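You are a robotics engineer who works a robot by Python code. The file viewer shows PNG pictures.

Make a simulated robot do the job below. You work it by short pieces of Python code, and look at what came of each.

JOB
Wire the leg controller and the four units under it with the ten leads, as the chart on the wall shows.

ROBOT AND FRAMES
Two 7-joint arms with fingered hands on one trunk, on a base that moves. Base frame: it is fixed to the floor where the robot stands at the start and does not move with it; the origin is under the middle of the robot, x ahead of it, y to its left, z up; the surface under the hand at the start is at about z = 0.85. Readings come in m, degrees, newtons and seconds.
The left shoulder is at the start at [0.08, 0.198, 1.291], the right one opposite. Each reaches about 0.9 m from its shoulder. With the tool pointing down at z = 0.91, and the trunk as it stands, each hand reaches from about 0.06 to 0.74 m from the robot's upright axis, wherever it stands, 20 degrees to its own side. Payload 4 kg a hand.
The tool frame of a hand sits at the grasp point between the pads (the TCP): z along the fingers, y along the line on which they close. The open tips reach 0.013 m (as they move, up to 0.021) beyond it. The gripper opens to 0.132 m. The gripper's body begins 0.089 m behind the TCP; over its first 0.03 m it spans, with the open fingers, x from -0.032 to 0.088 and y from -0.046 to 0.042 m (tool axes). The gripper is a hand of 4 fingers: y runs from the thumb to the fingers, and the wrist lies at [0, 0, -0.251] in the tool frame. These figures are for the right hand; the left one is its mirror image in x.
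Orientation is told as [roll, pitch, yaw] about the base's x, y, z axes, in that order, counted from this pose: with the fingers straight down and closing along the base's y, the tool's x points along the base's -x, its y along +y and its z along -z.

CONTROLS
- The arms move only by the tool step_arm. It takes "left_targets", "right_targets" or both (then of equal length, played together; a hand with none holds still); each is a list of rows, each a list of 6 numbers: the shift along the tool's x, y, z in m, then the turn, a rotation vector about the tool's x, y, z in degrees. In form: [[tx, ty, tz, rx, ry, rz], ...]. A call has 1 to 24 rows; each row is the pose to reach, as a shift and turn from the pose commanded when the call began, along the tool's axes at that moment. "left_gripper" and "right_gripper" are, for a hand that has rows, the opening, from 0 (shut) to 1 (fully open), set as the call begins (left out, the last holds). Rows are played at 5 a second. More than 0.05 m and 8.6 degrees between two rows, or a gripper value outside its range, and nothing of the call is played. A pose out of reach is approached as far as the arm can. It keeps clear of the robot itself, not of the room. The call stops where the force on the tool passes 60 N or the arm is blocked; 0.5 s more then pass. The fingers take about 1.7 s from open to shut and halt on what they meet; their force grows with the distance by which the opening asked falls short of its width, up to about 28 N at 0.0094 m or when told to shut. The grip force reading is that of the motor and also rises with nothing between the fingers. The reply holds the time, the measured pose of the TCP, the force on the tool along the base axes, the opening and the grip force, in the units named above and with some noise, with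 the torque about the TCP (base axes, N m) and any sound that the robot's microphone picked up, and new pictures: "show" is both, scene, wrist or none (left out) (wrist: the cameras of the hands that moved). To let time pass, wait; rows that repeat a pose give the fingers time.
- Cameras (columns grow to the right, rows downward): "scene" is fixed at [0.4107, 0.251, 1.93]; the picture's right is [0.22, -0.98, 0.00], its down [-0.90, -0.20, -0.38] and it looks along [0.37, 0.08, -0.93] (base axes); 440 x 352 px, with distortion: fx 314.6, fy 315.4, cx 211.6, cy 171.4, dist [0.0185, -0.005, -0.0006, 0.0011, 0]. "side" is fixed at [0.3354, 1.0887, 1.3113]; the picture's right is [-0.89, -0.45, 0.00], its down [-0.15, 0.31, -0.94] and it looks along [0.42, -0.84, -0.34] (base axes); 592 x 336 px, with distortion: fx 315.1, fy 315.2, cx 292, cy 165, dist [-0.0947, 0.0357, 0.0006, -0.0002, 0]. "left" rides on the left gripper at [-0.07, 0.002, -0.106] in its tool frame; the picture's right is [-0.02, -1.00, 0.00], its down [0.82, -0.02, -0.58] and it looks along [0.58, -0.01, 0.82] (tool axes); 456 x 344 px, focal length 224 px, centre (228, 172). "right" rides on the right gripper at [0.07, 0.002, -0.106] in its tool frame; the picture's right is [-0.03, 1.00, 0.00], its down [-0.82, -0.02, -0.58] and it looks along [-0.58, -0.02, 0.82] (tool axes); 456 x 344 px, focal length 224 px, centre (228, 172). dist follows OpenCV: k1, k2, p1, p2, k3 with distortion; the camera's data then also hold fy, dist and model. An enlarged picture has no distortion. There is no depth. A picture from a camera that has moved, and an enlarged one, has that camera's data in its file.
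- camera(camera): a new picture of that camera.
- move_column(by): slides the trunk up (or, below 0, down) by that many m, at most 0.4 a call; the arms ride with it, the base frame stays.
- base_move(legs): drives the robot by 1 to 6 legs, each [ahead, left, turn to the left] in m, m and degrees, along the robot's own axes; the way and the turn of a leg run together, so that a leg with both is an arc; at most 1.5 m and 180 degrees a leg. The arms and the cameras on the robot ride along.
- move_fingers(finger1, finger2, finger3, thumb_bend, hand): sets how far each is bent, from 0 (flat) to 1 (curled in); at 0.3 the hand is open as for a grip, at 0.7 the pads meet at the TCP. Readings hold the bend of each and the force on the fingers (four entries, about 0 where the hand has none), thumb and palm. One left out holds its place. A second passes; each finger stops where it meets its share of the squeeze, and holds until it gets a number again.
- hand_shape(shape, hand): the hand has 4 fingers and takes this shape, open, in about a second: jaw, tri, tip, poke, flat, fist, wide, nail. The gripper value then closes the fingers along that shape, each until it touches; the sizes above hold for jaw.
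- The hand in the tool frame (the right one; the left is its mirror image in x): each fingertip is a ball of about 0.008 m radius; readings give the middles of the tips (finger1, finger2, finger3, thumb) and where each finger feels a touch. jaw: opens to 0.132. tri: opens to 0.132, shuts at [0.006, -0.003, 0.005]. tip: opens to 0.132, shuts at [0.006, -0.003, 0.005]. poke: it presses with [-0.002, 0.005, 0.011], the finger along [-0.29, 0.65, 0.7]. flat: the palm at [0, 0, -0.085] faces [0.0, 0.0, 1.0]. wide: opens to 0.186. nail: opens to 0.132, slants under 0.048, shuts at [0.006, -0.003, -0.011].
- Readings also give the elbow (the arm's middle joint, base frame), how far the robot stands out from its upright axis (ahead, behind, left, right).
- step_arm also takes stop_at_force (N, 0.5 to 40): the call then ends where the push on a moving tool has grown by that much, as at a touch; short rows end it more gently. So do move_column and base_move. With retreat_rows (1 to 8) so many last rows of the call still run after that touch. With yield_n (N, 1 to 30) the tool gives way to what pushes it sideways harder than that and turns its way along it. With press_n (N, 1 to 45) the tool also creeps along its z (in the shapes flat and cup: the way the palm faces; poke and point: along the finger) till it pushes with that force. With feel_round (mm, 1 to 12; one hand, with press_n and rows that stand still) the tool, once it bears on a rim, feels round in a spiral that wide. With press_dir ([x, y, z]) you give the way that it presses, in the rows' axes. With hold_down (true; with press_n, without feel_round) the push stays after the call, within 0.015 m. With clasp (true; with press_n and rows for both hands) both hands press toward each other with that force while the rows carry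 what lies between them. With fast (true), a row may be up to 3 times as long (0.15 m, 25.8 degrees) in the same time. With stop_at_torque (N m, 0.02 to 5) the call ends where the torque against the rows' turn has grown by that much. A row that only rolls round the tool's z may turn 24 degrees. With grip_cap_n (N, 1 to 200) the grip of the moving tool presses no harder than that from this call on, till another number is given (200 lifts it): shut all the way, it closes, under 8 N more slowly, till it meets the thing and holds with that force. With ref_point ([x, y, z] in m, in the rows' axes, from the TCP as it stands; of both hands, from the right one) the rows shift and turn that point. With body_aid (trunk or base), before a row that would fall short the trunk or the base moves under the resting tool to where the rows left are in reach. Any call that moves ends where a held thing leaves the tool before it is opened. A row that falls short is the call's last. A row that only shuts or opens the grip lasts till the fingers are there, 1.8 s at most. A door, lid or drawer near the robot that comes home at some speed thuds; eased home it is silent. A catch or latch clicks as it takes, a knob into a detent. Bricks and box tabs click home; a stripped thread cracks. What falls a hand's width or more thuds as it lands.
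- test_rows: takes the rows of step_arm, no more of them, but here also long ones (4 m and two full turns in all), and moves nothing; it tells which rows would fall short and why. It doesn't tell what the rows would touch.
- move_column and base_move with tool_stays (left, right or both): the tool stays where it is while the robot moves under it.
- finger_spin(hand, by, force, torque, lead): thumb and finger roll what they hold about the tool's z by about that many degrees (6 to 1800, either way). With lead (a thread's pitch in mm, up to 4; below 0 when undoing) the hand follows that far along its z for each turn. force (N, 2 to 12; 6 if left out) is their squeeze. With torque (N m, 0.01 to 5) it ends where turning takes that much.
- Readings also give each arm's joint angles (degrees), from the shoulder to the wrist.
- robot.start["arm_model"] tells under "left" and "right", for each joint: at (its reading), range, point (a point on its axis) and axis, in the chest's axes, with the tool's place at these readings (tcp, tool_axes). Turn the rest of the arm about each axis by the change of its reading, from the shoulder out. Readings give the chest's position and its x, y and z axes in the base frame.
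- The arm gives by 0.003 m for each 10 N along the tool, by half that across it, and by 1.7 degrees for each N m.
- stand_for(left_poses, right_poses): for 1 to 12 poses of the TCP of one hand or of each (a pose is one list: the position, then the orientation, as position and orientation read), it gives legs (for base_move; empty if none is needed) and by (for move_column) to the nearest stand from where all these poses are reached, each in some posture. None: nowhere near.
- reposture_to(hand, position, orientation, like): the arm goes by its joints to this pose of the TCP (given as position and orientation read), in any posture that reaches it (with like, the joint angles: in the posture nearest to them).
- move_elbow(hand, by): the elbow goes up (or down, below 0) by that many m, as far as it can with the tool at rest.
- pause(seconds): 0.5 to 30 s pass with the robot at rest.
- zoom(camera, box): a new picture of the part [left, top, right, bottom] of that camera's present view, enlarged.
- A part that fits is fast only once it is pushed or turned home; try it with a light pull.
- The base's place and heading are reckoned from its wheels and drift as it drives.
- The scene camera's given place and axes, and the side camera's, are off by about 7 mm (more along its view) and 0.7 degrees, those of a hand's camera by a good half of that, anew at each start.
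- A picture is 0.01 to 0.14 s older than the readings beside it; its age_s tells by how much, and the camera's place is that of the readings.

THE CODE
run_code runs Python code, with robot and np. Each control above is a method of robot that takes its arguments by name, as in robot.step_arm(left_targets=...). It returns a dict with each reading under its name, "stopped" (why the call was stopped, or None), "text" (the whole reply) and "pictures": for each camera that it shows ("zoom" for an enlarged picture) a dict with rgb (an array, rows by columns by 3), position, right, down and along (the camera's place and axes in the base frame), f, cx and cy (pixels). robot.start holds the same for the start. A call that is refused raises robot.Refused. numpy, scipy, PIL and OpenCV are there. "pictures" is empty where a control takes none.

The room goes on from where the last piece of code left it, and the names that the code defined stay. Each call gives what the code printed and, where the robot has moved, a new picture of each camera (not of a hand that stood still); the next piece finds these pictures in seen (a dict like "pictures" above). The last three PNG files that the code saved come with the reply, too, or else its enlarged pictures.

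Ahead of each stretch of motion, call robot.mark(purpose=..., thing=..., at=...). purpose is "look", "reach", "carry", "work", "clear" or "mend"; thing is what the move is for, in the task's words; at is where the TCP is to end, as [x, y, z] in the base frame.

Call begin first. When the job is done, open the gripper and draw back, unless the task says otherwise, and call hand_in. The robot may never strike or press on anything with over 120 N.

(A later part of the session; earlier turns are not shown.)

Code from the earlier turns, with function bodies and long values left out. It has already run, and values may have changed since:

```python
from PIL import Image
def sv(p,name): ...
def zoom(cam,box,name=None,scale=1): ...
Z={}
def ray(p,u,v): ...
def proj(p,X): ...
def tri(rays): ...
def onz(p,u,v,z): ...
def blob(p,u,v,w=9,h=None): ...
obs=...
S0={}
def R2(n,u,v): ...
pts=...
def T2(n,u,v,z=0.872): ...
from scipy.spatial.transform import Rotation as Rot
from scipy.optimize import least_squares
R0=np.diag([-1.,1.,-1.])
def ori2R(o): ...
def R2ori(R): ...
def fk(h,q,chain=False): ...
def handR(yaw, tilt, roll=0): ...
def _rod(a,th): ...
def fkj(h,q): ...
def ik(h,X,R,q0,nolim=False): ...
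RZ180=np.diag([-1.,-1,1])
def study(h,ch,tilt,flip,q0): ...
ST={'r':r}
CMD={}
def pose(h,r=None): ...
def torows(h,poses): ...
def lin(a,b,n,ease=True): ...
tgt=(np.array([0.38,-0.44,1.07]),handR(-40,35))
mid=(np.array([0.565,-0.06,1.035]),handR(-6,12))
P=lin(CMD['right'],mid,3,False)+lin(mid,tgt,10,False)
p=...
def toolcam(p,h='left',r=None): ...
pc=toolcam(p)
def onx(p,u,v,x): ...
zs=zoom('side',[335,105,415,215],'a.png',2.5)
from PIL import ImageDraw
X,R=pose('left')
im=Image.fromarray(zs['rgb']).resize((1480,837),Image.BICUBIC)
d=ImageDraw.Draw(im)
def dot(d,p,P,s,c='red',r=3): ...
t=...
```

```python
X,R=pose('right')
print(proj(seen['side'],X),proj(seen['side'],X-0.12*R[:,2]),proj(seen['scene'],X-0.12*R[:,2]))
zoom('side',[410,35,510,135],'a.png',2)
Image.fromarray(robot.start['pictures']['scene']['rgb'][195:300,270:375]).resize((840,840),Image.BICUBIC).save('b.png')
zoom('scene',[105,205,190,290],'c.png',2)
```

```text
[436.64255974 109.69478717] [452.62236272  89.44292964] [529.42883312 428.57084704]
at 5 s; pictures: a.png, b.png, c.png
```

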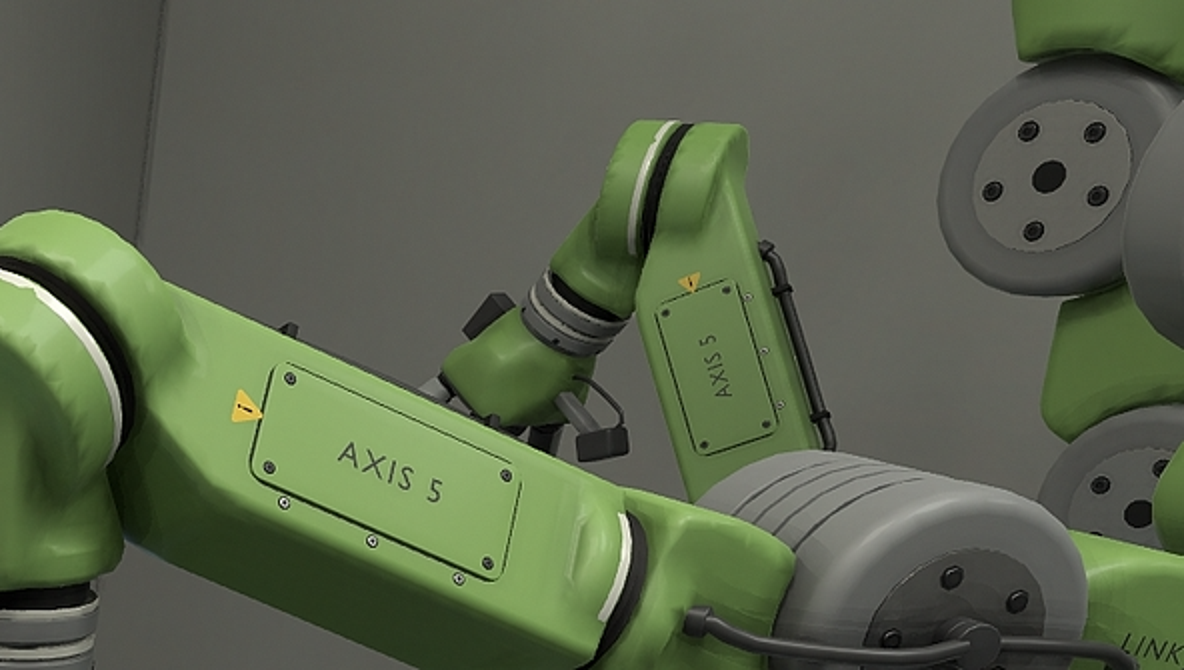

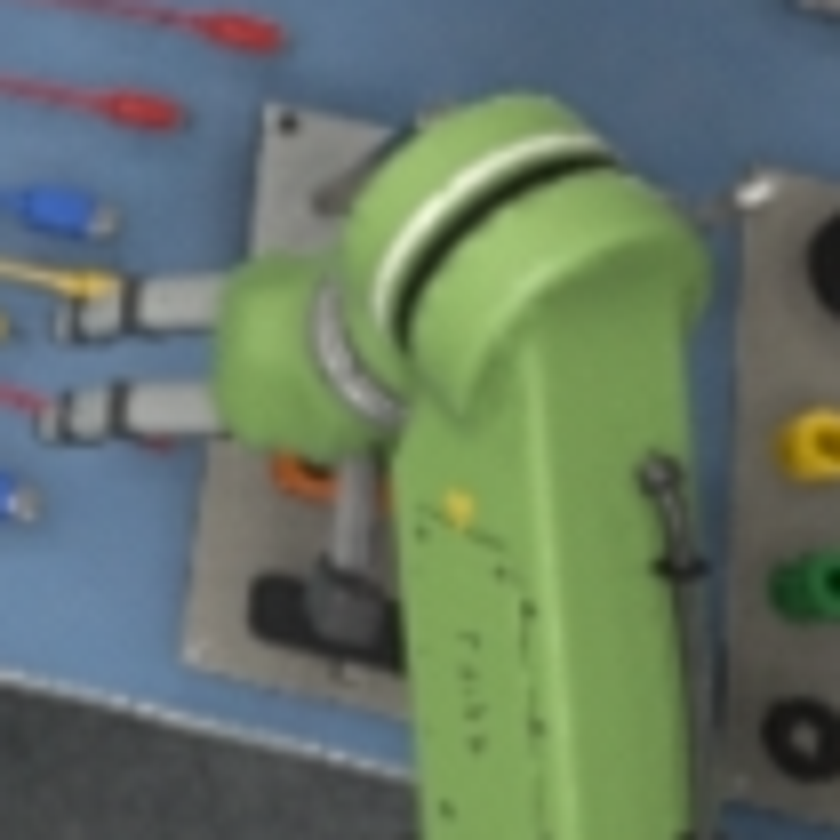

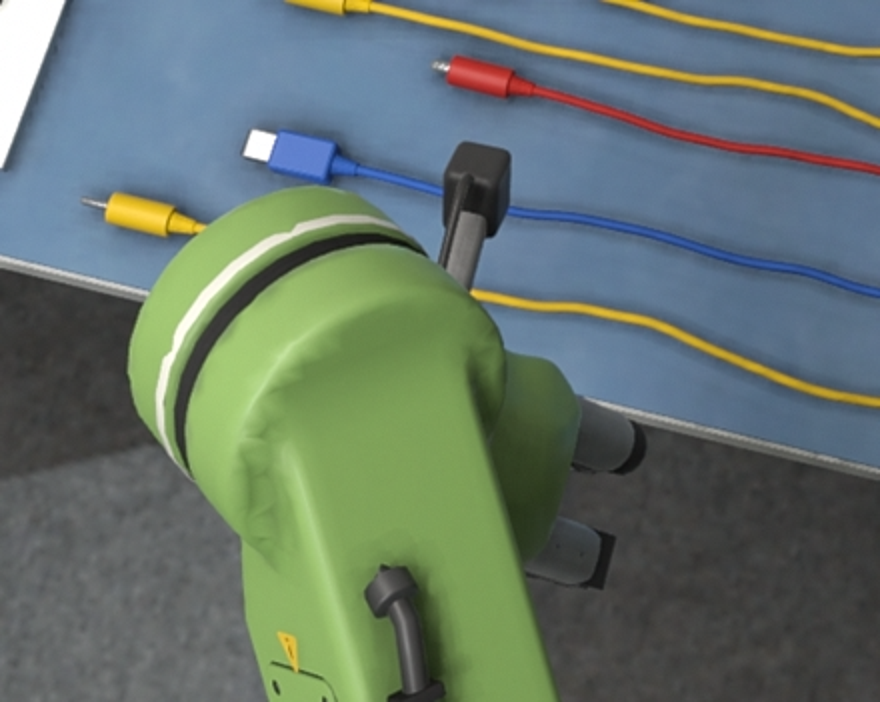

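```python
robot.mark(purpose='reach',thing='first lead',at=[0.476,0.420,0.988])
r=robot.hand_shape(shape='nail',hand='left'); ST['r']=r
def show(r,keys=('position','orientation','contact_force','ft_torque','opening','finger_force','bend','finger forces','fingertips','joint angles'),h='left'):
    print('t',r['clock'],'stopped:',r['stopped'])
    for k in keys: print('  ',k,r[h+'_'+k])
    known=('clock','left_','right_','trunk travel','robot x','stands out','chest','left joints','right joints','at ')
    for l in r['text'].split('\n'):
        if not l.startswith(known): print('  >>',l)
show(r)
```

```text
t 5.6 stopped: None
   position [0.4761, 0.4203, 0.9887]
   orientation [0.0, 0.1, 0.0]
   contact_force [-0.2, 0.6, 0.5]
   ft_torque [0.02, 0.05, -0.03]
   opening 0.1247
   finger_force 0.0
   bend [0.31, 0.31, 0.31, 0.32]
   finger forces [0.0, 0.0, 0.1, 0.1, 0.1, 0.0]
   fingertips [[-0.0172, 0.0729, 0.0058], [0.0178, 0.0728, 0.0059], [0.0184, -0.0735, 0.0054], [-0.0184, -0.0742, 0.0063]]
   joint angles [29.3, -4.3, 93.9, 22.5, 59.0, -146.6, 119.7]
at 6 s; pictures: scene, left, side
```

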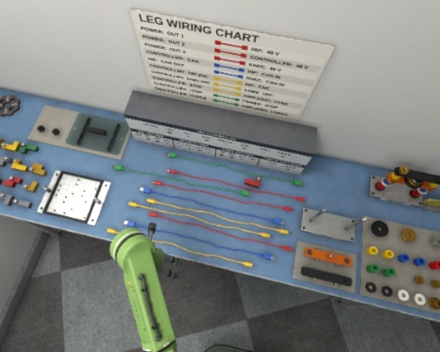

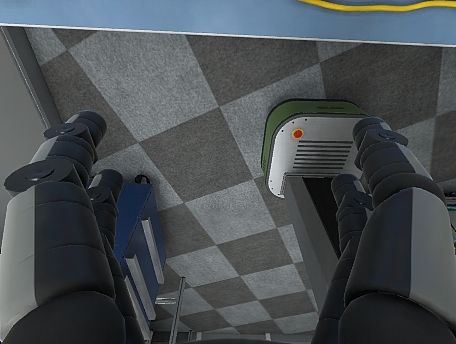

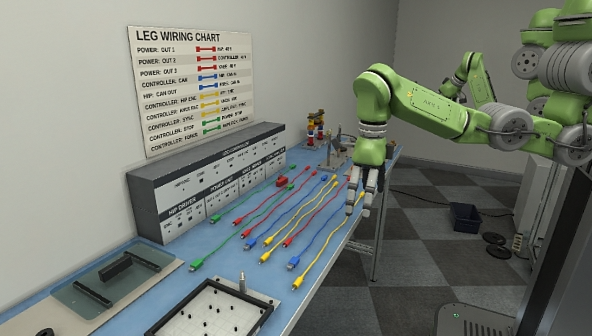

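```python
tests=[('sockL',(0.857,0.638,0.902),0),('sockR',(0.857,0.082,0.902),0),('upL',(0.857,0.574,0.99),0),('upR',(0.857,0.119,0.99),0),('upHigh',(0.80,0.35,1.04),0),('R1L',(0.80,0.46,0.875),90),('G2L',(0.767,0.66,0.875),90),('Y3L',(0.544,0.61,0.875),90),('Y3Lhi',(0.544,0.61,0.98),90),('R1R',(0.795,0.045,0.875),-90),('Y3R',(0.54,0.18,0.875),-90),('Y3Rhi',(0.54,0.18,0.98),-90)]
study('left',(0.26,0.15,1.32),10,True,[0,-30,80,60,50,-140,-50])
study('left',(0.25,0.15,1.40),10,True,[0,-30,80,60,50,-140,-50])
```

```text
== left [0.26 0.15 1.32] 10 True mid [   1.  -14.   75.   52.   47. -130.  -43.] 0.0
   sockL [  31.   30.   37.   32.   40. -109.  -86.] 0.0
   sockR [ -29.   24.   46.   28.   30. -108.  -27.] 0.0
   upL [  26.   21.   56.   35.   50. -128.  -68.] 0.0
   upR [ -25.   20.   61.   29.   40. -125.  -22.] 0.0
   upHigh [   1.  -11.   90.   42.   58. -145.  -33.] 0.0
   R1L [   9.   -2.   68.   32.   30. -119.   30.] 0.0
   G2L [  32.   11.   55.   30.   28. -112.    4.] 0.0
   Y3L [  47.  -47.   79.   72.   34. -119.   -7.] 0.0
   Y3Lhi [  47.  -49.   93.   74.   49. -144.    7.] 0.0
   R1R [ -29.   19.   40.   40.   47. -116. -111.] 0.0
   Y3R [ -31.  -53.   66.   96.   55. -128. -101.] 0.0
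   Y3Rhi [ -31.  -63.   89.   94.   72. -151.  -82.] 0.0
== left [0.25 0.15 1.4 ] 10 True mid [   1.   -9.   60.   54.   39. -116.  -52.] 0.0
   sockL [ 31.  39.  20.  26.  32. -91. -95.] 0.0
   sockR [-29.  32.  29.  25.  23. -92. -33.] 0.0
   upL [  25.   22.   44.   36.   42. -114.  -77.] 0.0
   upR [ -25.   21.   47.   32.   32. -112.  -29.] 0.0
   upHigh [   1.  -10.   73.   51.   49. -132.  -42.] 0.0
   R1L [   8.    5.   50.   33.   23. -105.   25.] 0.0
   G2L [ 32.  19.  38.  29.  21. -97.  -1.] 0.0
   Y3L [  45.  -38.   64.   69.   27. -106.  -12.] 0.0
   Y3Lhi [  45.  -45.   81.   72.   37. -126.   -3.] 0.0
   R1R [ -29.   27.   25.   33.   39.  -98. -122.] 0.0
   Y3R [ -30.  -46.   54.   88.   45. -112. -113.] 0.0
   Y3Rhi [ -30.  -54.   71.   94.   59. -134.  -97.] 0.0
at 6 s; pictures: none, as the robot has not moved
```

```python
robot.mark(purpose='reach',thing='green lead nearest the panel',at=[0.735,0.57,1.045])
r=robot.move_column(by=0.06); show(r,('position',))
r=robot.base_move(legs=[[0.26,0.15,0]]); ST['r']=r; print(r['text'])
```

```text
t 7.0 stopped: None
   position [0.4764, 0.4199, 1.0473]
clock: 9.7
left_position: [0.726, 0.5729, 1.0471]
left_orientation: [-0.1, 0.0, 0.5]
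left_contact_force: [-0.2, 0.3, -0.4]
left_ft_torque: [0.01, 0.02, 0.01]
left_opening: 0.1318
left_finger_force: 0.1
left_shape: nail
left_bend: [0.3, 0.3, 0.3, 0.3]
left_finger forces: [0.0, 0.0, 0.1, 0.0, 0.1, 0.1]
left_fingertips: [[-0.0178, 0.0728, 0.0054], [0.0177, 0.0735, 0.0057], [0.0179, -0.0735, 0.0049], [-0.0183, -0.0752, 0.0045]]
left_joint angles: [29.4, -4.1, 94.6, 21.7, 59.1, -146.7, 119.7]
left_elbow: [0.4692, 0.4231, 1.2183]
right_position: [0.6352, -0.2902, 1.1294]
right_orientation: [0.2, -35.1, -39.5]
right_contact_force: [-0.2, 0.2, -0.1]
right_ft_torque: [0.02, 0.0, 0.0]
right_opening: 0.1319
right_finger_force: 0.2
right_shape: jaw
right_bend: [0.3, 0.3, 0.3, 0.3]
right_finger forces: [0.1, 0.1, 0.0, 0.0, 0.0, 0.0]
right_fingertips: [[0.0175, 0.0742, 0.0049], [-0.0178, 0.0743, 0.005], [-0.0172, -0.0743, 0.0049], [0.0188, -0.0741, 0.0044]]
right_joint angles: [40.2, -27.6, 65.9, 111.5, 116.3, 152.7, 26.0]
right_elbow: [0.3767, -0.0837, 1.089]
trunk travel left (down, up): [-0.757, 0.083]
robot x, y, heading: [0.2516, 0.1492, 0.4]
stands out: [0.571, 0.275, 0.503, 0.525]
chest position: [0.2562, 0.1506, 1.3483]
chest axes: [[1.0, 0.0092, -0.0025], [-0.0092, 1.0, -0.0008], [0.0025, 0.0008, 1.0]]
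at 10 s; pictures: scene, right, left, side
```

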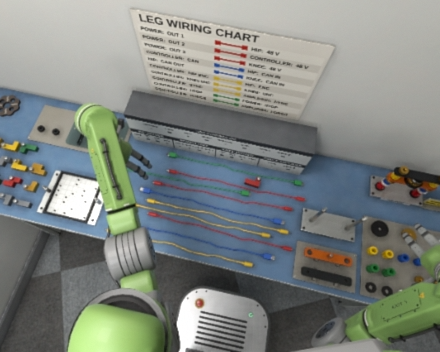

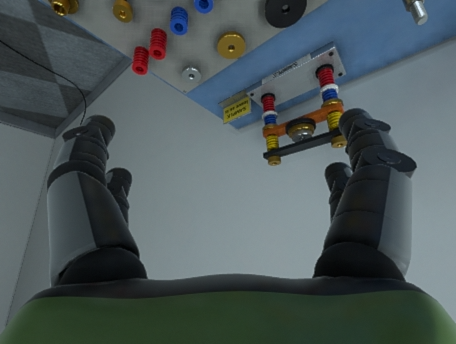

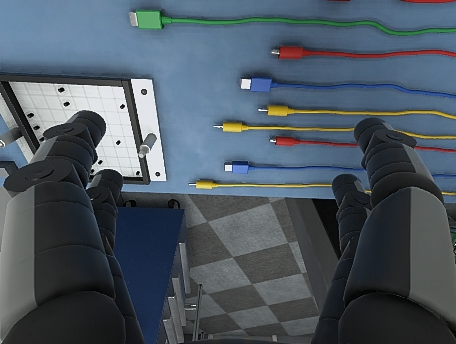

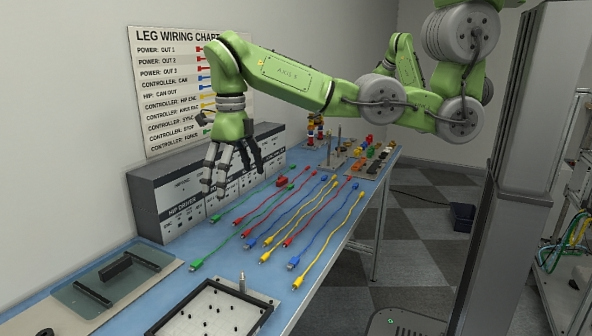

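```python
LOG=[]
def hz(box,name=None,scale=1):
    p=zoom('left',box,name,scale); X,R=pose('left'); p['X']=X;p['R']=R; return p
Z['h1']=hz([120,0,310,143],'a.png',2)
Z['h2']=hz([170,85,320,198],'b.png',2)
Z['f1']=zoom('side',[185,120,284,205],'c.png',2)
print(toolcam(Z['h1'])['position'],toolcam(Z['h1'])['along'],toolcam(Z['h1'])['right'])
rA=r
```

```text
[-0.06951481  0.00120668 -0.10700227] [ 0.57924288 -0.01242311  0.81512292] [-0.02487742 -0.99965241  0.00244473]
at 10 s; pictures: a.png, b.png, c.png
```

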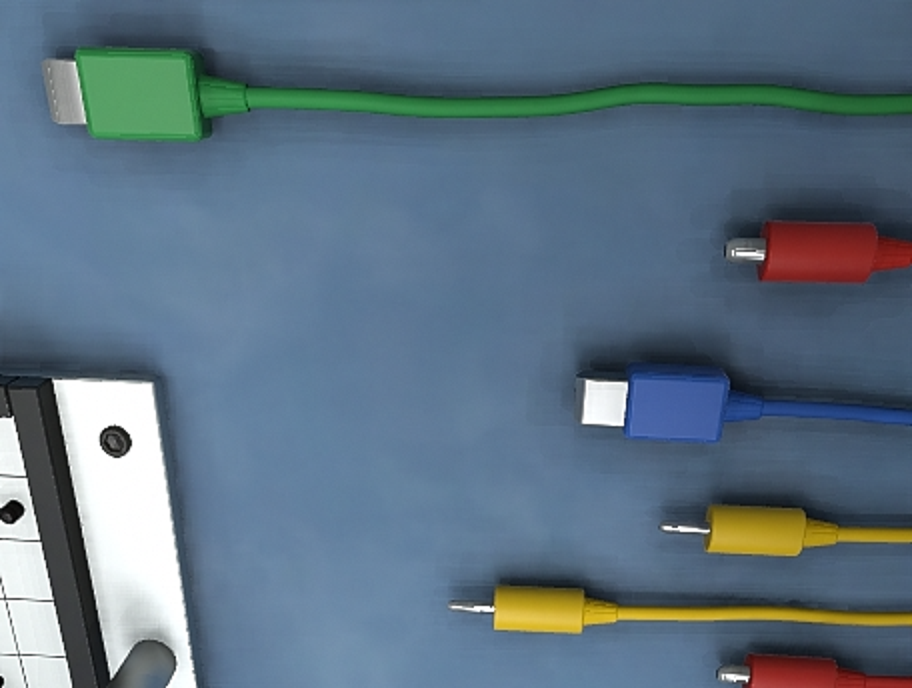

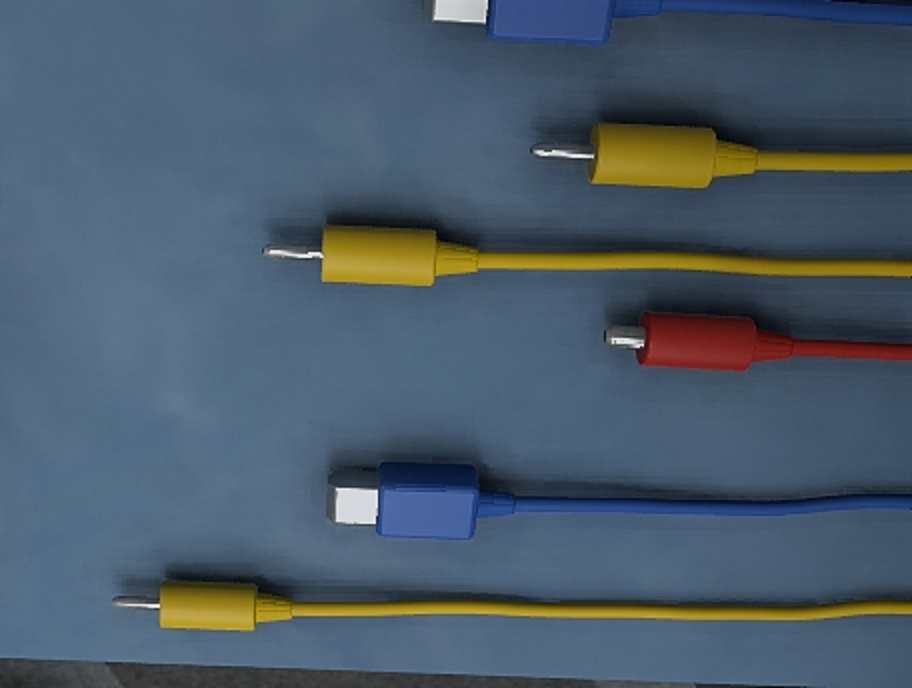

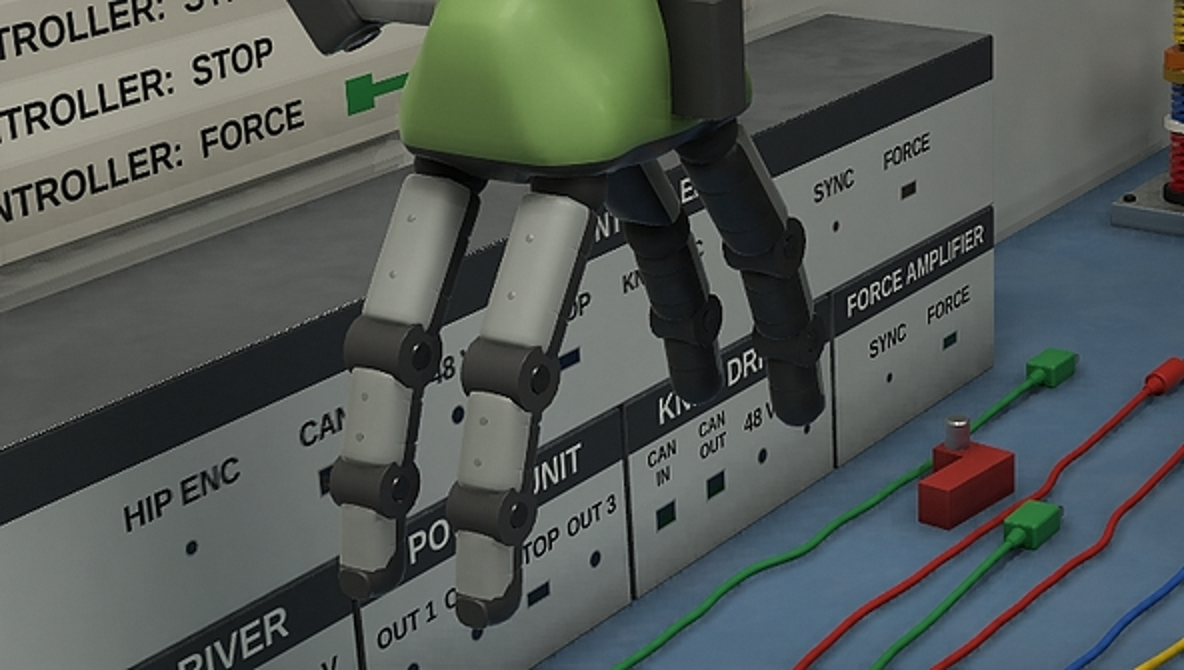

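```python
PIN=np.array([0.018,0,0.005])   # middle of the front pair of tips, tool frame
def HR(yaw,tilt=10,roll=0): return handR(yaw,tilt,roll)@RZ180
def W(p,yaw,tilt=10,roll=0): return np.r_[p,yaw,tilt,roll].astype(float)
def w2p(w):
    R=HR(*w[3:]); return w[:3]-R@PIN,R
def p2w(X,R,near=0):
    M=R@RZ180@R0.T
    yaw,roll,mt=Rot.from_matrix(M).as_euler('ZXY',degrees=True)
    yaw=(yaw-near+180)%360-180+near
    return np.r_[X+R@PIN,yaw,-mt,roll]
CUR={'w':p2w(*pose('left'),180)}
print(CUR['w'])
def path(w0,ws,step=0.035,ang=8.0,smooth=True):
    # polyline through waypoints with rounded corners, in rows within the limits
    pts=[np.array(w0,float)]+[np.array(w,float) for w in ws]
    if smooth and len(pts)>2:
        for _ in range(3):
            q=[pts[0]]
            for i in range(1,len(pts)-1):
                a,b,c=pts[i-1],pts[i],pts[i+1]
                q+=[b+(a-b)*0.25,b+(c-b)*0.25]
            pts=q+[pts[-1]]
    D=[]
    for a,b in zip(pts[:-1],pts[1:]):
        D+=[a+(b-a)*t for t in np.linspace(0,1,30,endpoint=False)]
    D=np.array(D+[pts[-1]])
    ds=np.maximum(np.linalg.norm(np.diff(D[:,:3],axis=0),axis=1)/step,np.linalg.norm(np.diff(D[:,3:],axis=0),axis=1)/ang)
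    s=np.r_[0,np.cumsum(ds)]; n=max(1,int(np.ceil(s[-1]-1e-6)))
    return [np.array([np.interp(t,s,D[:,k]) for k in range(6)]) for t in np.linspace(0,s[-1],n+1)[1:]]
def rows_from(w0,ws):
    X0,Rr=w2p(w0); out=[]
    for w in ws:
        X,R=w2p(w); out.append([float(v) for v in np.r_[Rr.T@(X-X0),Rot.from_matrix(Rr.T@R).as_rotvec(degrees=True)]])
    return out
def play(ws,test=True,**kw):
    ws=list(ws); n=len(ws); k=int(np.ceil(n/22)); r=None
    for ch in np.array_split(np.arange(n),k):
        part=[ws[i] for i in ch]; rows=rows_from(CUR['w'],part)
        if test:
            t=robot.test_rows(left_targets=rows)['text']
            if not t.startswith('every row is in reach'): print(t); raise RuntimeError('reach')
        r=robot.step_arm(left_targets=rows,**kw); ST['r']=r; kw.pop('left_gripper',None)
        m=p2w(*pose('left'),part[-1][3])
        LOG.append((part[-1],m,r['clock']))
        CUR['w']=part[-1].copy(); CUR['m']=m
        if r['stopped']:
            print('STOPPED',r['stopped']); CUR['w']=m; break
    return r
def tcp(w): return [round(float(v),4) for v in w2p(w)[0]]
w1=W([0.835,0.50,0.955],0,10)
P=path(CUR['w'],[W([0.77,0.53,1.0],60,5),w1],ang=8.4); print(len(P))
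robot.mark(purpose='reach',thing='green lead nearest the panel',at=tcp(w1))
r=play(P,left_gripper=0.06); show(r); print(CUR)
```

```text
[ 7.08000762e-01  5.72734196e-01  1.04210001e+00  1.80500000e+02
 -0.00000000e+00  1.00000000e-01]
22
left hand would fall short: row 22 (row 22: joint 4, 7 at its end (1 is at the shoulder); short by 0.003 m and 114.0 degrees; another posture of the arm reaches the last pose; with body_aid the robot looks for a place from which the rows are in reach)
left fingertips at the last pose, as now bent (base frame): [[0.799, 0.427, 0.948], [0.834, 0.427, 0.955], [0.834, 0.573, 0.955], [0.799, 0.575, 0.949]]
Traceback (most recent call last):
  File "code23", line 54, in <module>
    r=play(P,left_gripper=0.06); show(r); print(CUR)
  File "code23", line 42, in play
    if not t.startswith('every row is in reach'): print(t); raise RuntimeError('reach')
                                                            ^^^^^^^^^^^^^^^^^^^^^^^^^^^
RuntimeError: reach
at 10 s; pictures: scene, side
```

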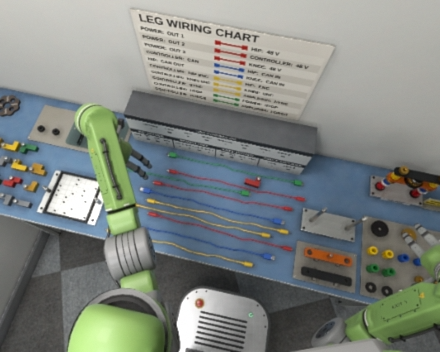

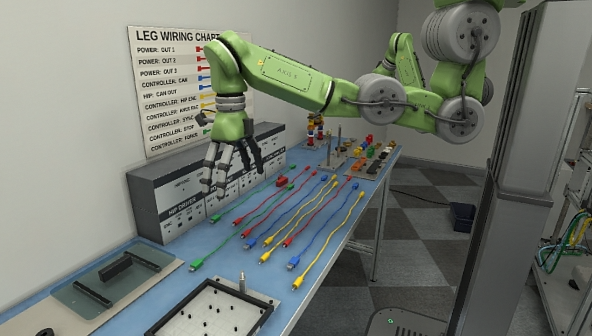

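```python
def play(ws,test=True,**kw):
    ws=list(ws); n=len(ws); k=int(np.ceil(n/24)); r=None
    if abs(ws[-1][3]-CUR['w'][3])>165: k=max(k,2)
    for ch in np.array_split(np.arange(n),k):
        part=[ws[i] for i in ch]; rows=rows_from(CUR['w'],part)
        if test:
            t=robot.test_rows(left_targets=rows)['text']
            if not t.startswith('every row is in reach'): print(t); raise RuntimeError('reach')
        r=robot.step_arm(left_targets=rows,**kw); ST['r']=r; kw.pop('left_gripper',None)
        m=p2w(*pose('left'),part[-1][3])
        LOG.append((part[-1],m,r['clock']))
        CUR['w']=part[-1].copy(); CUR['m']=m
        if r['stopped']:
            print('STOPPED',r['stopped']); CUR['w']=m; break
    return r
np.set_printoptions(precision=4,suppress=True,linewidth=160)
robot.mark(purpose='reach',thing='green lead nearest the panel',at=tcp(w1))
r=play(P,left_gripper=0.06); show(r); print(CUR)
```

```text
t 15.3 stopped: None
   position [0.8151, 0.4992, 0.9564]
   orientation [-0.3, 9.8, 179.8]
   contact_force [0.4, -0.3, 0.2]
   ft_torque [0.0, 0.0, 0.01]
   opening 0.0071
   finger_force 0.0
   bend [0.73, 0.73, 0.73, 0.58]
   finger forces [0.0, 0.0, 0.0, 0.0, 0.1, 0.0]
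   fingertips [[-0.0179, 0.0118, -0.0112], [0.0179, 0.0111, -0.0111], [0.0177, -0.0113, -0.0106], [-0.0181, -0.012, -0.0109]]
   joint angles [18.5, 5.5, 47.7, 61.8, 52.7, -133.8, -58.6]
{'w': array([ 0.835,  0.5  ,  0.955,  0.   , 10.   ,  0.   ]), 'm': array([ 0.8337,  0.4992,  0.9545, -0.1489,  9.8001,  0.2956])}
at 15 s; pictures: scene, left, side
```

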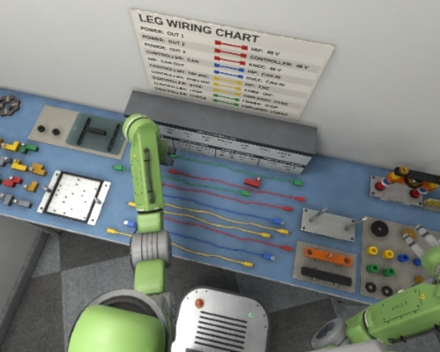

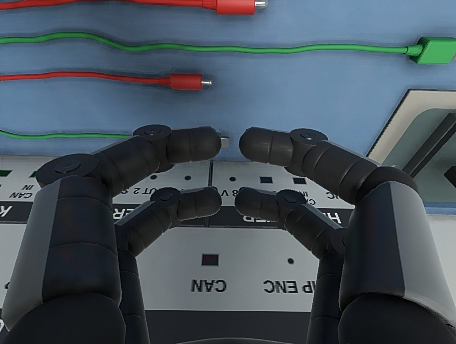

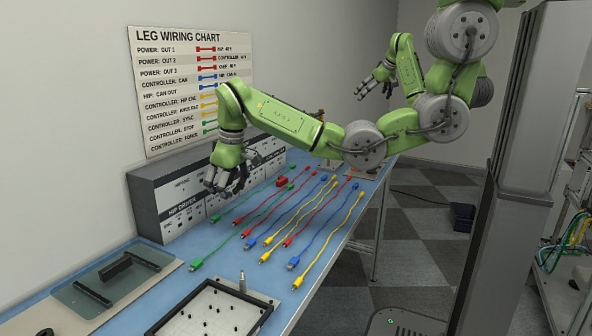

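```python
r=robot.move_fingers(finger2=0.68,finger3=0.68,hand='left'); ST['r']=r; show(r)
```

```text
t 16.6 stopped: None
   position [0.8152, 0.4994, 0.9559]
   orientation [-0.3, 9.9, 180.0]
   contact_force [-0.2, 0.0, 0.1]
   ft_torque [0.0, 0.03, 0.0]
   opening 0.0088
   finger_force 0.0
   bend [0.73, 0.71, 0.71, 0.58]
   finger forces [0.0, 0.1, 0.0, 0.0, 0.1, 0.1]
   fingertips [[-0.0179, 0.0118, -0.0112], [0.0182, 0.0079, 0.0016], [0.0179, -0.0086, 0.0018], [-0.0181, -0.012, -0.0109]]
   joint angles [18.5, 5.5, 47.6, 61.9, 52.5, -133.5, -58.6]
at 17 s; pictures: scene, side
```

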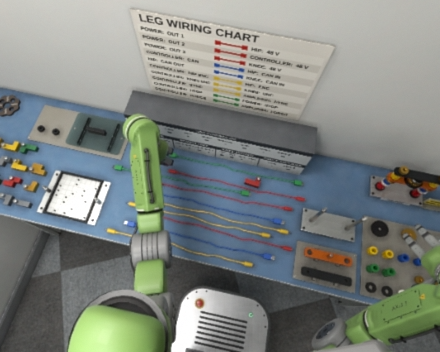

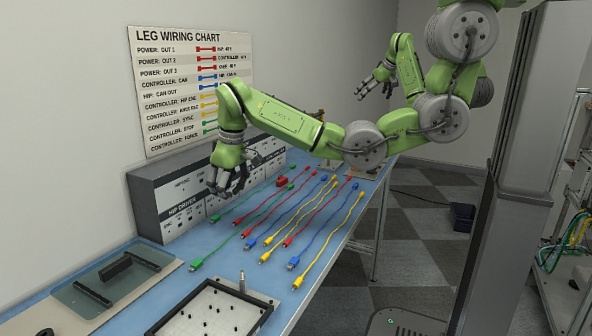

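```python
r=robot.camera(camera='left'); print(r['text'])
if 'left_position' in r: ST['r']=r
Z['h3']=hz([150,120,340,300],'a.png',2)
Z['h4']=hz([0,0,270,200],'b.png',2)
Z['h5']=hz([240,0,456,200],'c.png',2)
```

```text
taken
at 17 s; pictures: a.png, b.png, c.png
```

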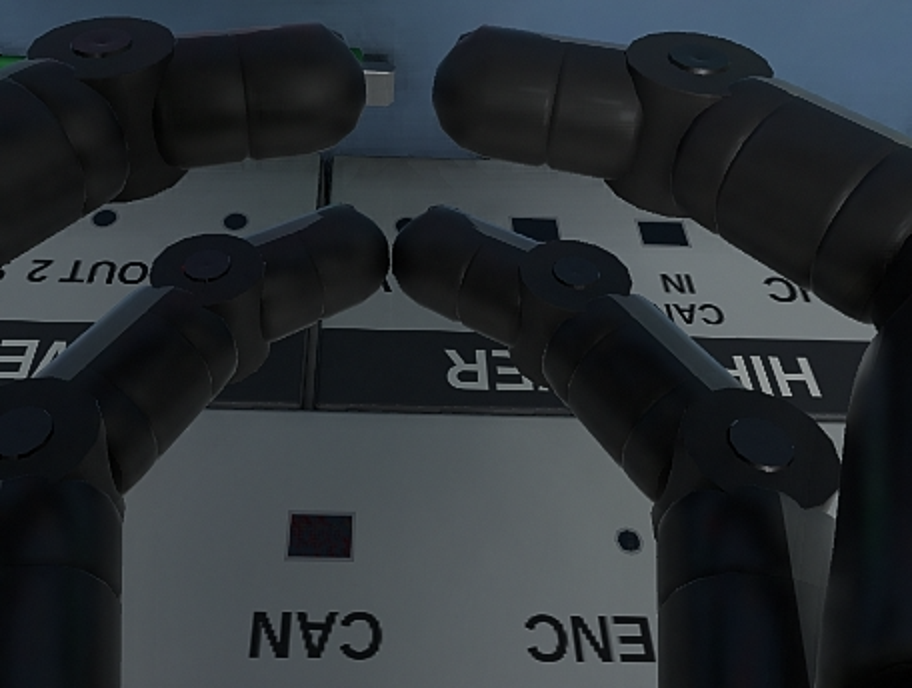

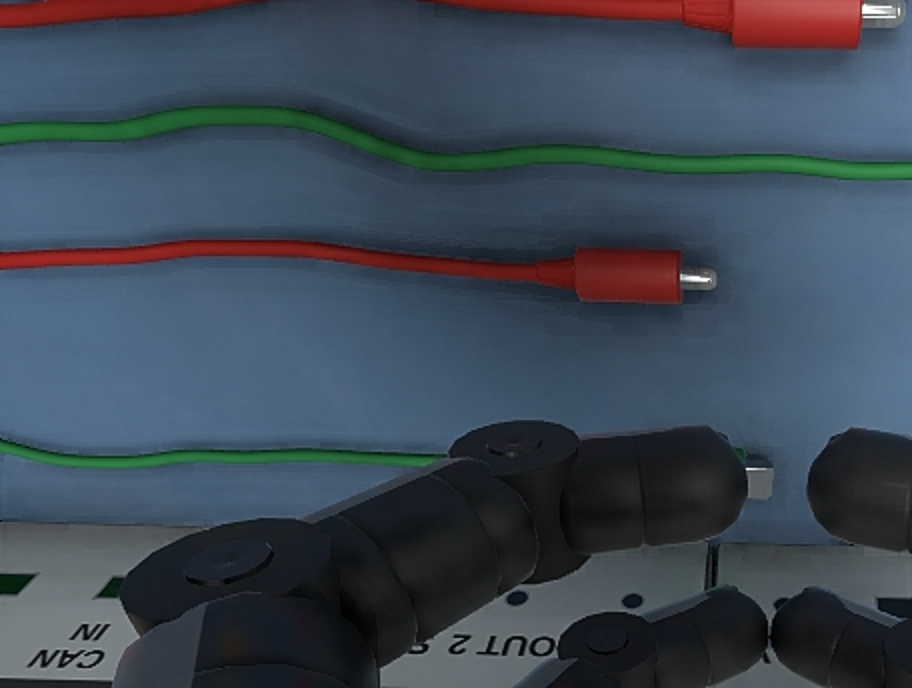

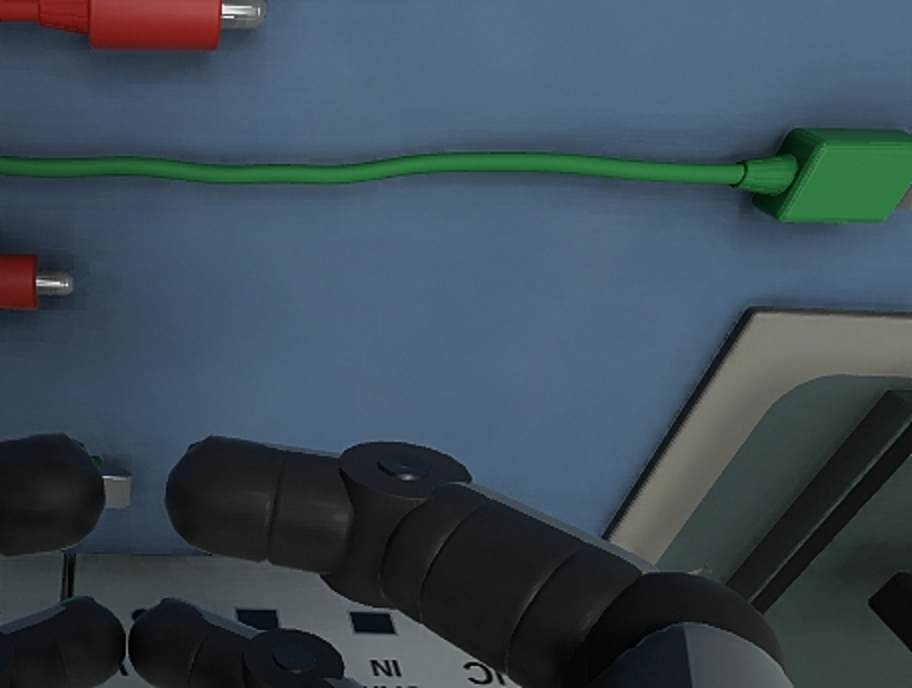

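```python
OBS=[]  # (picture key, point name, u, v, sigma px)
def add(n,pt,u,v,s=1.0,scale=2): OBS.append((n,pt,(u+.5)/scale-.5,(v+.5)/scale-.5,s))
for k,o in obs.items():
    for n,u,v in o:
        uu,vv=blob(Z[n],u/2-.25,v/2-.25,20 if n[0]=='d' else 17, 20 if n[0]=='d' else 10)
        OBS.append((n,k,uu,vv,0.4))
for k,o in pts.items():
    if k in ('G1L_tip','G2L_tip','B1L_tip','B2L_tip'): continue
    for n,u,v in o: add(n,k,u,v,1.2)
for k,u,v in [('R2L_tip',725,250),('Y1L_tip',662,528),('Y2L_tip',450,607),('R3L_tip',719,675),('G2L_topFL',77,51),('G2L_topFR',90,138),('B1L_topFL',629,372),('B1L_topFR',626,438)]: add('h1',k,u,v,1.2)
for k,u,v in [('Y1L_tip',531,151),('Y2L_tip',263,251),('R3L_tip',605,337),('Y3L_tip',113,602)]: add('h2',k,u,v,1.2)
for k,u,v in [('C_CAN',321,535),('C_HIPENC',629,540),('H_IN',664,233),('P_1',235,221),('P_2',104,218)]: add('h3',k,u,v,0.6)
for k,u,v in [('R1L_tip',717,280),('R2L_tip',906,13)]: add('h4',k,u,v,1.2)
add('h5','R2L_tip',266,13,1.2)
GRP={'h1':'A','h2':'A','h3':'B','h4':'B','h5':'B'}
# fingertips: in the hand camera (tool frame) and the side camera
FT=[('h3',[-0.018,0.0118,-0.011],(305,92),2.0),('h3',[-0.018,-0.012,-0.011],(495,92),2.0),('h3',[0.018,0.0080,0.0017],(345,250),2.0),('h3',[0.018,-0.0084,0.0017],(436,251),2.0)]
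XA,RA=pose('left',rA)
FS=[('f1',XA+RA@np.array([0.018,-0.0738,0.005]),(797,398),2.0),('f1',XA+RA@np.array([-0.018,-0.0745,0.005]),(694,376),2.0)]
def camof(n): return 'left' if 'X' in Z[n] else ('scene' if Z[n]['position'][2]>1.8 else 'side')
def corr(p,cam,C,pd=None):
    q=dict(p); d=C[cam]
    if cam=='left':
        R=p['R']; dR=Rot.from_rotvec(R@d[3:]).as_matrix(); q['position']=p['position']+R@d[:3]
        if pd is not None:
            dR2=Rot.from_rotvec(pd[3:]).as_matrix(); q['position']=p['X']+dR2@(q['position']-p['X'])+pd[:3]; dR=dR2@dR
    else:
        dR=Rot.from_rotvec(d[3:]).as_matrix(); q['position']=p['position']+d[:3]
    for k in ('right','down','along'): q[k]=dR@p[k]
    return q
UP=[k for k in obs if k[0]=='C']; LO=[k for k in obs if k[0]!='C']
def ba(verbose=True):
    names=sorted({o[1] for o in OBS}); free=[n for n in names if n not in obs]; socks=list(obs); grps=sorted(set(GRP.values()))
    def unpack(x):
        C={'scene':x[0:6],'side':x[6:12],'left':x[12:18]}; x0,sl,zl,zu=x[18:22]; i=22; P={}
        for k in socks: P[k]=np.array([x0+sl*(x[i]-0.35),x[i],zu if k[0]=='C' else zl]); i+=1
        for k in free: P[k]=x[i:i+3]; i+=3
        G={g:x[i+6*j:i+6*j+6] for j,g in enumerate(grps)}
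        return C,P,G
    def f(x):
        C,P,G=unpack(x); cams={n:corr(Z[n],camof(n),C,G.get(GRP.get(n))) for n in {o[0] for o in OBS}|{o[0] for o in FS}}
        res=[(proj(cams[n],P[k])-(u,v))/s for n,k,u,v,s in OBS]
        for n,t,(u,v),s in FT: res.append((proj(corr(Z[n],'left',C),Z[n]['X']+Z[n]['R']@np.array(t))-(u/2-.25,v/2-.25))/s)
        for n,X,(u,v),s in FS: res.append((proj(cams[n],X)-(u/2-.25,v/2-.25))/s)
        res+=[C['scene']/np.r_[[.009]*3,[.013]*3],C['side']/np.r_[[.009]*3,[.013]*3],C['left']/np.r_[[.004]*3,[.007]*3]]
        res+=[g/np.r_[[.0007]*3,[.002]*3] for g in G.values()]
        return np.concatenate(res)
    x=np.r_[np.zeros(18),0.893,0,0.896,0.984,[S0[k][1] for k in socks]]
    for k in free: x=np.r_[x,tri([ray(Z[n],u,v) for n,kk,u,v,s in OBS if kk==k])[0]]
    x=np.r_[x,np.zeros(6*len(grps))]
    s=least_squares(f,x,x_scale=0.001,loss='soft_l1',f_scale=2)
    C,P,G=unpack(s.x)
    if verbose:
        print('rms',np.sqrt(np.mean(s.fun**2)))
        cov=np.linalg.inv(s.jac.T@s.jac); sd=np.sqrt(np.diag(cov))
        for k in C: print(k,C[k][:3],np.degrees(C[k][3:]))
        print('sd left',sd[12:18],'panel',s.x[18:22],sd[18:22])
        for g in G: print(g,G[g])
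        for i,o in enumerate(OBS):
            if np.abs(s.fun[2*i:2*i+2]).max()>2.5: print('big',o,s.fun[2*i:2*i+2])
    return C,P,G
CAL,PT,G=ba()
for k in PT: print(k,PT[k])
```

```text
rms 0.4355944422459208
scene [-0.0039 -0.0109  0.0022] [-0.6083 -0.5827 -0.5444]
side [-0.0007 -0.0075  0.0031] [ 0.2619  0.4482 -0.0705]
left [ 0.0015 -0.      0.0025] [0.0085 0.1563 0.0335]
sd left [0.0007 0.0006 0.0007 0.0028 0.0035 0.0048] panel [0.9078 0.0156 0.8807 0.9712] [0.0016 0.005  0.0015 0.001 ]
A [-0.0003  0.0004 -0.0003  0.0008  0.0001 -0.0002]
B [ 0.0001 -0.0004  0.0003  0.0007  0.      0.0003]
C_HIPENC [0.911  0.552  0.9712]
C_CAN [0.9099 0.4859 0.9712]
C_48 [0.9089 0.4197 0.9712]
C_STOP [0.9079 0.3536 0.9712]
C_KNEEENC [0.9068 0.2874 0.9712]
C_LOG [0.9058 0.2211 0.9712]
C_SYNC [0.9048 0.155  0.9712]
C_FORCE [0.9037 0.0888 0.9712]
H_ENC [0.912  0.6168 0.8807]
H_IN [0.9114 0.5798 0.8807]
H_OUT [0.9108 0.5426 0.8807]
H_48 [0.9102 0.5054 0.8807]
P_1 [0.9095 0.4562 0.8807]
P_2 [0.9089 0.4191 0.8807]
P_STOP [0.9083 0.3822 0.8807]
P_3 [0.9077 0.3451 0.8807]
K_IN [0.907  0.2959 0.8807]
K_OUT [0.9064 0.2589 0.8807]
K_48 [0.9058 0.2218 0.8807]
K_ENC [0.9052 0.1847 0.8807]
A_SYNC [0.9041 0.1099 0.8807]
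A_FORCE [0.9031 0.0497 0.8807]
B1L_topFL [0.7292 0.545  0.8624]
B1L_topFR [0.7133 0.5447 0.8619]
G1L_topFL [0.8852 0.491  0.8624]
G1L_topFR [0.8688 0.4905 0.8615]
G2L_topFL [0.7916 0.6724 0.8619]
G2L_topFR [0.7756 0.6723 0.8615]
R1L_tip [0.8138 0.4843 0.8561]
R2L_tip [0.7573 0.5243 0.8567]
R3L_tip [0.6424 0.5097 0.8564]
Y1L_tip [0.6877 0.5324 0.8564]
Y2L_tip [0.6619 0.592  0.8564]
Y3L_tip [0.5564 0.6344 0.8567]
peg [0.8453 0.148  0.8831]
at 17 s; pictures: none, as the robot has not moved
```

```python
def panel_x(y): return PT['H_48'][0]+(y-PT['H_48'][1])*(PT['H_ENC'][0]-PT['A_FORCE'][0])/(PT['H_ENC'][1]-PT['A_FORCE'][1])
pcB=toolcam(corr(seen['left']|{'X':pose('left')[0],'R':pose('left')[1]},'left',CAL))
print('rear PIP',onx(pcB,68,167,-0.029),onx(pcB,388,177,-0.029),'rear DIP',onx(pcB,151,129,-0.0275),onx(pcB,309,133,-0.0275))
w1=W([0.894,0.478,0.882],-1,13)
robot.mark(purpose='reach',thing='green lead nearest the panel',at=tcp(w1))
r=play(path(CUR['w'],[W([0.885,0.480,0.92],-1,13),w1],step=0.025)); show(r); print(CUR)
Z['h6']=hz([140,110,330,290],'a.png',2)
u,v=proj(corr(seen['side'],'side',CAL),w1[:3]); zoom('side',[u-50,v-35,u+49,v+21],'b.png',2)
```

```text
rear PIP [-0.029   0.0501 -0.0489] [-0.029  -0.0476 -0.0505] rear DIP [-0.0275  0.0339 -0.0174] [-0.0275 -0.0334 -0.0175]
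t 18.1 stopped: None
   position [0.8761, 0.4768, 0.8809]
   orientation [0.0, 12.6, 178.8]
   contact_force [-1.1, 0.2, 0.2]
   ft_torque [0.0, 0.0, -0.02]
   opening 0.0088
   finger_force 0.1
   bend [0.73, 0.68, 0.68, 0.58]
   finger forces [0.0, 0.0, 0.1, 0.1, 0.0, 0.0]
   fingertips [[-0.0179, 0.0118, -0.0112], [0.018, 0.0107, 0.0053], [0.018, -0.0128, 0.0062], [-0.0181, -0.012, -0.0109]]
   joint angles [14.5, 17.3, 30.1, 54.4, 38.4, -108.8, -70.9]
{'w': array([ 0.894,  0.478,  0.882, -1.   , 13.   ,  0.   ]), 'm': array([ 0.8948,  0.4764,  0.8799, -1.2   , 12.6   ,  0.    ])}
at 18 s; pictures: scene, left, side, a.png, b.png
```

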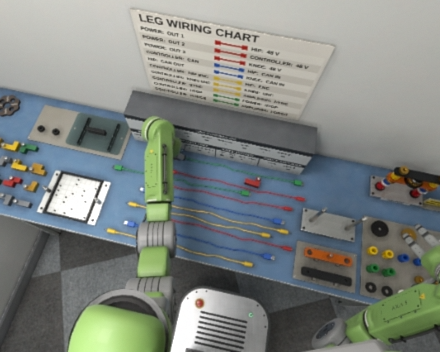

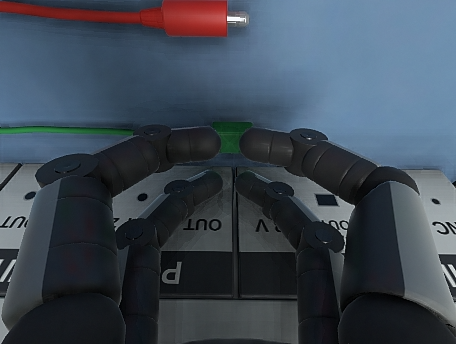

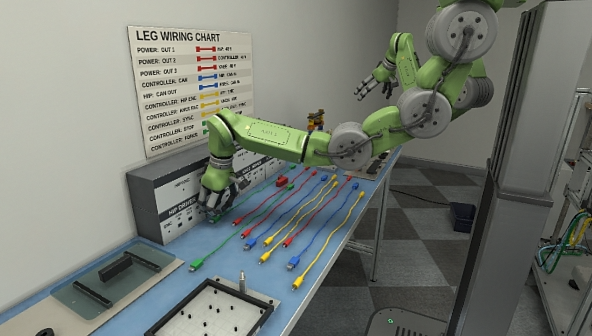

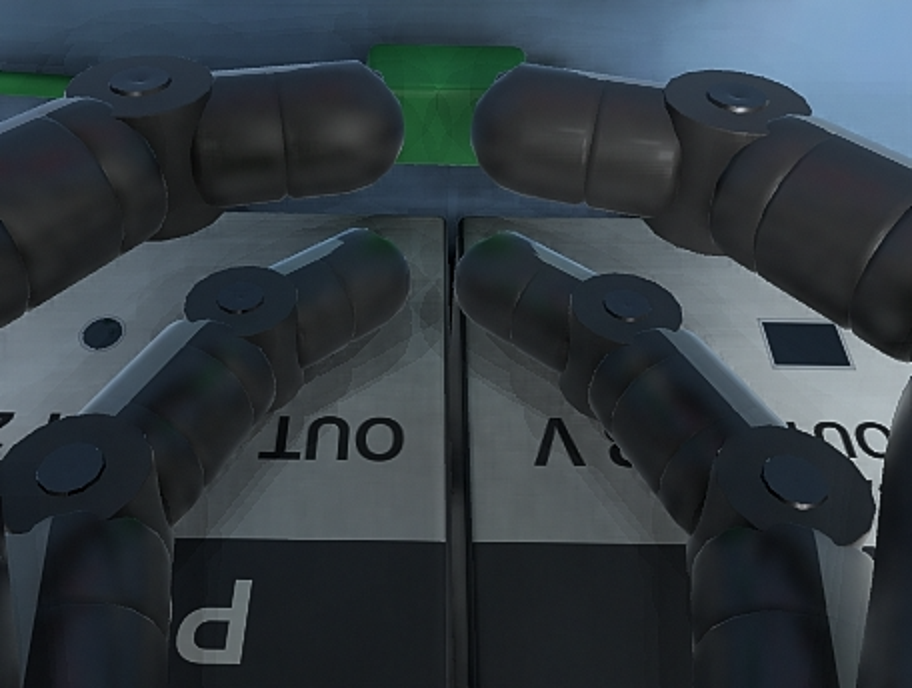

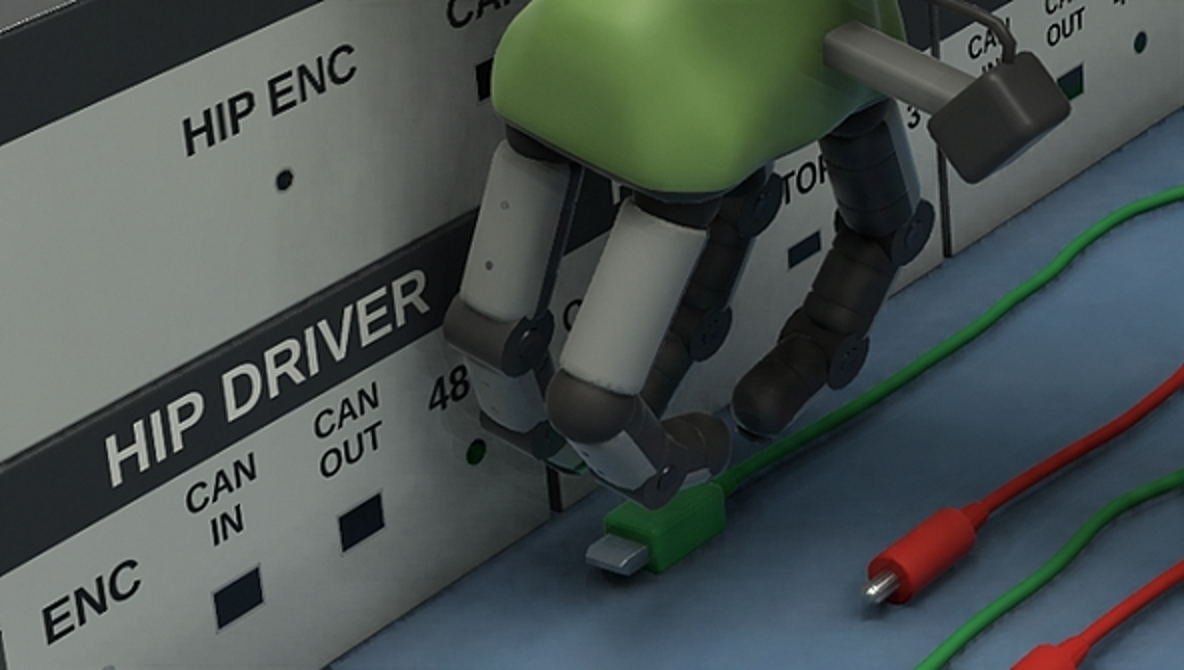

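```python
Z['h7']=seen['left']|{'X':pose('left')[0],'R':pose('left')[1]}
GRP['h6']='C';GRP['h7']='C'
add('h6','P_2',101,333,0.6);add('h6','H_OUT',807,344,0.6);add('h7','R1L_tip',249,18.5,0.7,1)
CAL,PT,G=ba()
c=corr(Z['h6'],'left',CAL,G['C'])
for n,(u,v,z) in {'rear far top':(385,163,0.8615),'front near bottom':(523,47,0.851),'rear near bottom':(371,45,0.851),'near top':(440,88,0.8615),'panel foot':(440,217,0.850)}.items(): print(n,onz(c,u/2-.25,v/2-.25,z))
for k in ('R1L_tip','R2L_tip','G1L_topFL','G1L_topFR','P_2','H_48'): print(k,PT[k])
```

```text
rms 0.43448796484499175
scene [-0.0031 -0.0099 -0.0006] [-0.6025 -0.5821 -0.5471]
side [ 0.0004 -0.009   0.0022] [ 0.264   0.4509 -0.0742]
left [0.0017 0.     0.0028] [0.0204 0.1624 0.0067]
sd left [0.0007 0.0005 0.0007 0.0025 0.0035 0.0045] panel [0.907  0.0157 0.8812 0.9713] [0.0013 0.0046 0.0011 0.0008]
A [-0.0004  0.0005 -0.0004  0.0008  0.0002 -0.0003]
B [-0.0002 -0.0002  0.0004  0.0008  0.0002  0.0001]
C [ 0.0005 -0.0003  0.     -0.0001 -0.      0.0004]
rear far top [0.8858 0.4688 0.8615]
front near bottom [0.8696 0.4915 0.851 ]
rear near bottom [0.8694 0.4667 0.851 ]
near top [0.8698 0.4779 0.8615]
panel foot [0.9113 0.4785 0.85  ]
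R1L_tip [0.8132 0.4848 0.8568]
R2L_tip [0.7571 0.5244 0.8571]
G1L_topFL [0.8845 0.4913 0.8629]
G1L_topFR [0.8682 0.4908 0.862 ]
P_2 [0.9081 0.4196 0.8812]
H_48 [0.9095 0.5056 0.8812]
at 18 s; pictures: none, as the robot has not moved
```

```python
def sync():
    m=p2w(*pose('left'),CUR['w'][3]); CUR['w']=m.copy(); return m
sync()
w1=W([0.8972,0.478,0.857],-1,13)
robot.mark(purpose='reach',thing='green lead nearest the panel',at=tcp(w1))
r=play([W([0.8972,0.478,0.873],-1,13),W([0.8972,0.478,0.866],-1,13),W([0.8972,0.478,0.862],-1,13),W([0.8972,0.478,0.8595],-1,13),w1],stop_at_force=2.5); show(r); print(CUR)
hz([140,110,330,290],'a.png',2)
```

```text
STOPPED stopped in row 5 (left hand): the force on the tool changed by as much as was asked; the commanded pose now lies on the row's line, as far along as the tool got
t 20.0 stopped: stopped in row 5 (left hand): the force on the tool changed by as much as was asked; the commanded pose now lies on the row's line, as far along as the tool got
   position [0.8787, 0.4789, 0.8604]
   orientation [-0.2, 13.1, 179.3]
   contact_force [-0.1, 0.5, 0.9]
   ft_torque [0.0, 0.01, 0.0]
   opening 0.0087
   finger_force 0.1
   bend [0.73, 0.68, 0.69, 0.55]
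   finger forces [0.1, 0.0, 0.1, 0.0, 0.1, 0.0]
   fingertips [[-0.0179, 0.0118, -0.0112], [0.0181, 0.0119, 0.0048], [0.0179, -0.0111, 0.0048], [-0.0181, -0.012, -0.0109]]
   joint angles [14.6, 18.2, 27.2, 53.2, 35.8, -103.5, -73.2]
  >> stopped in row 5 (left hand): the force on the tool changed by as much as was asked; the commanded pose now lies on the row's line, as far along as the tool got
{'w': array([ 0.8974,  0.4787,  0.8596, -0.6547, 13.1001,  0.1948]), 'm': array([ 0.8974,  0.4787,  0.8596, -0.6547, 13.1001,  0.1948])}
at 20 s; pictures: scene, left, side, a.png
```

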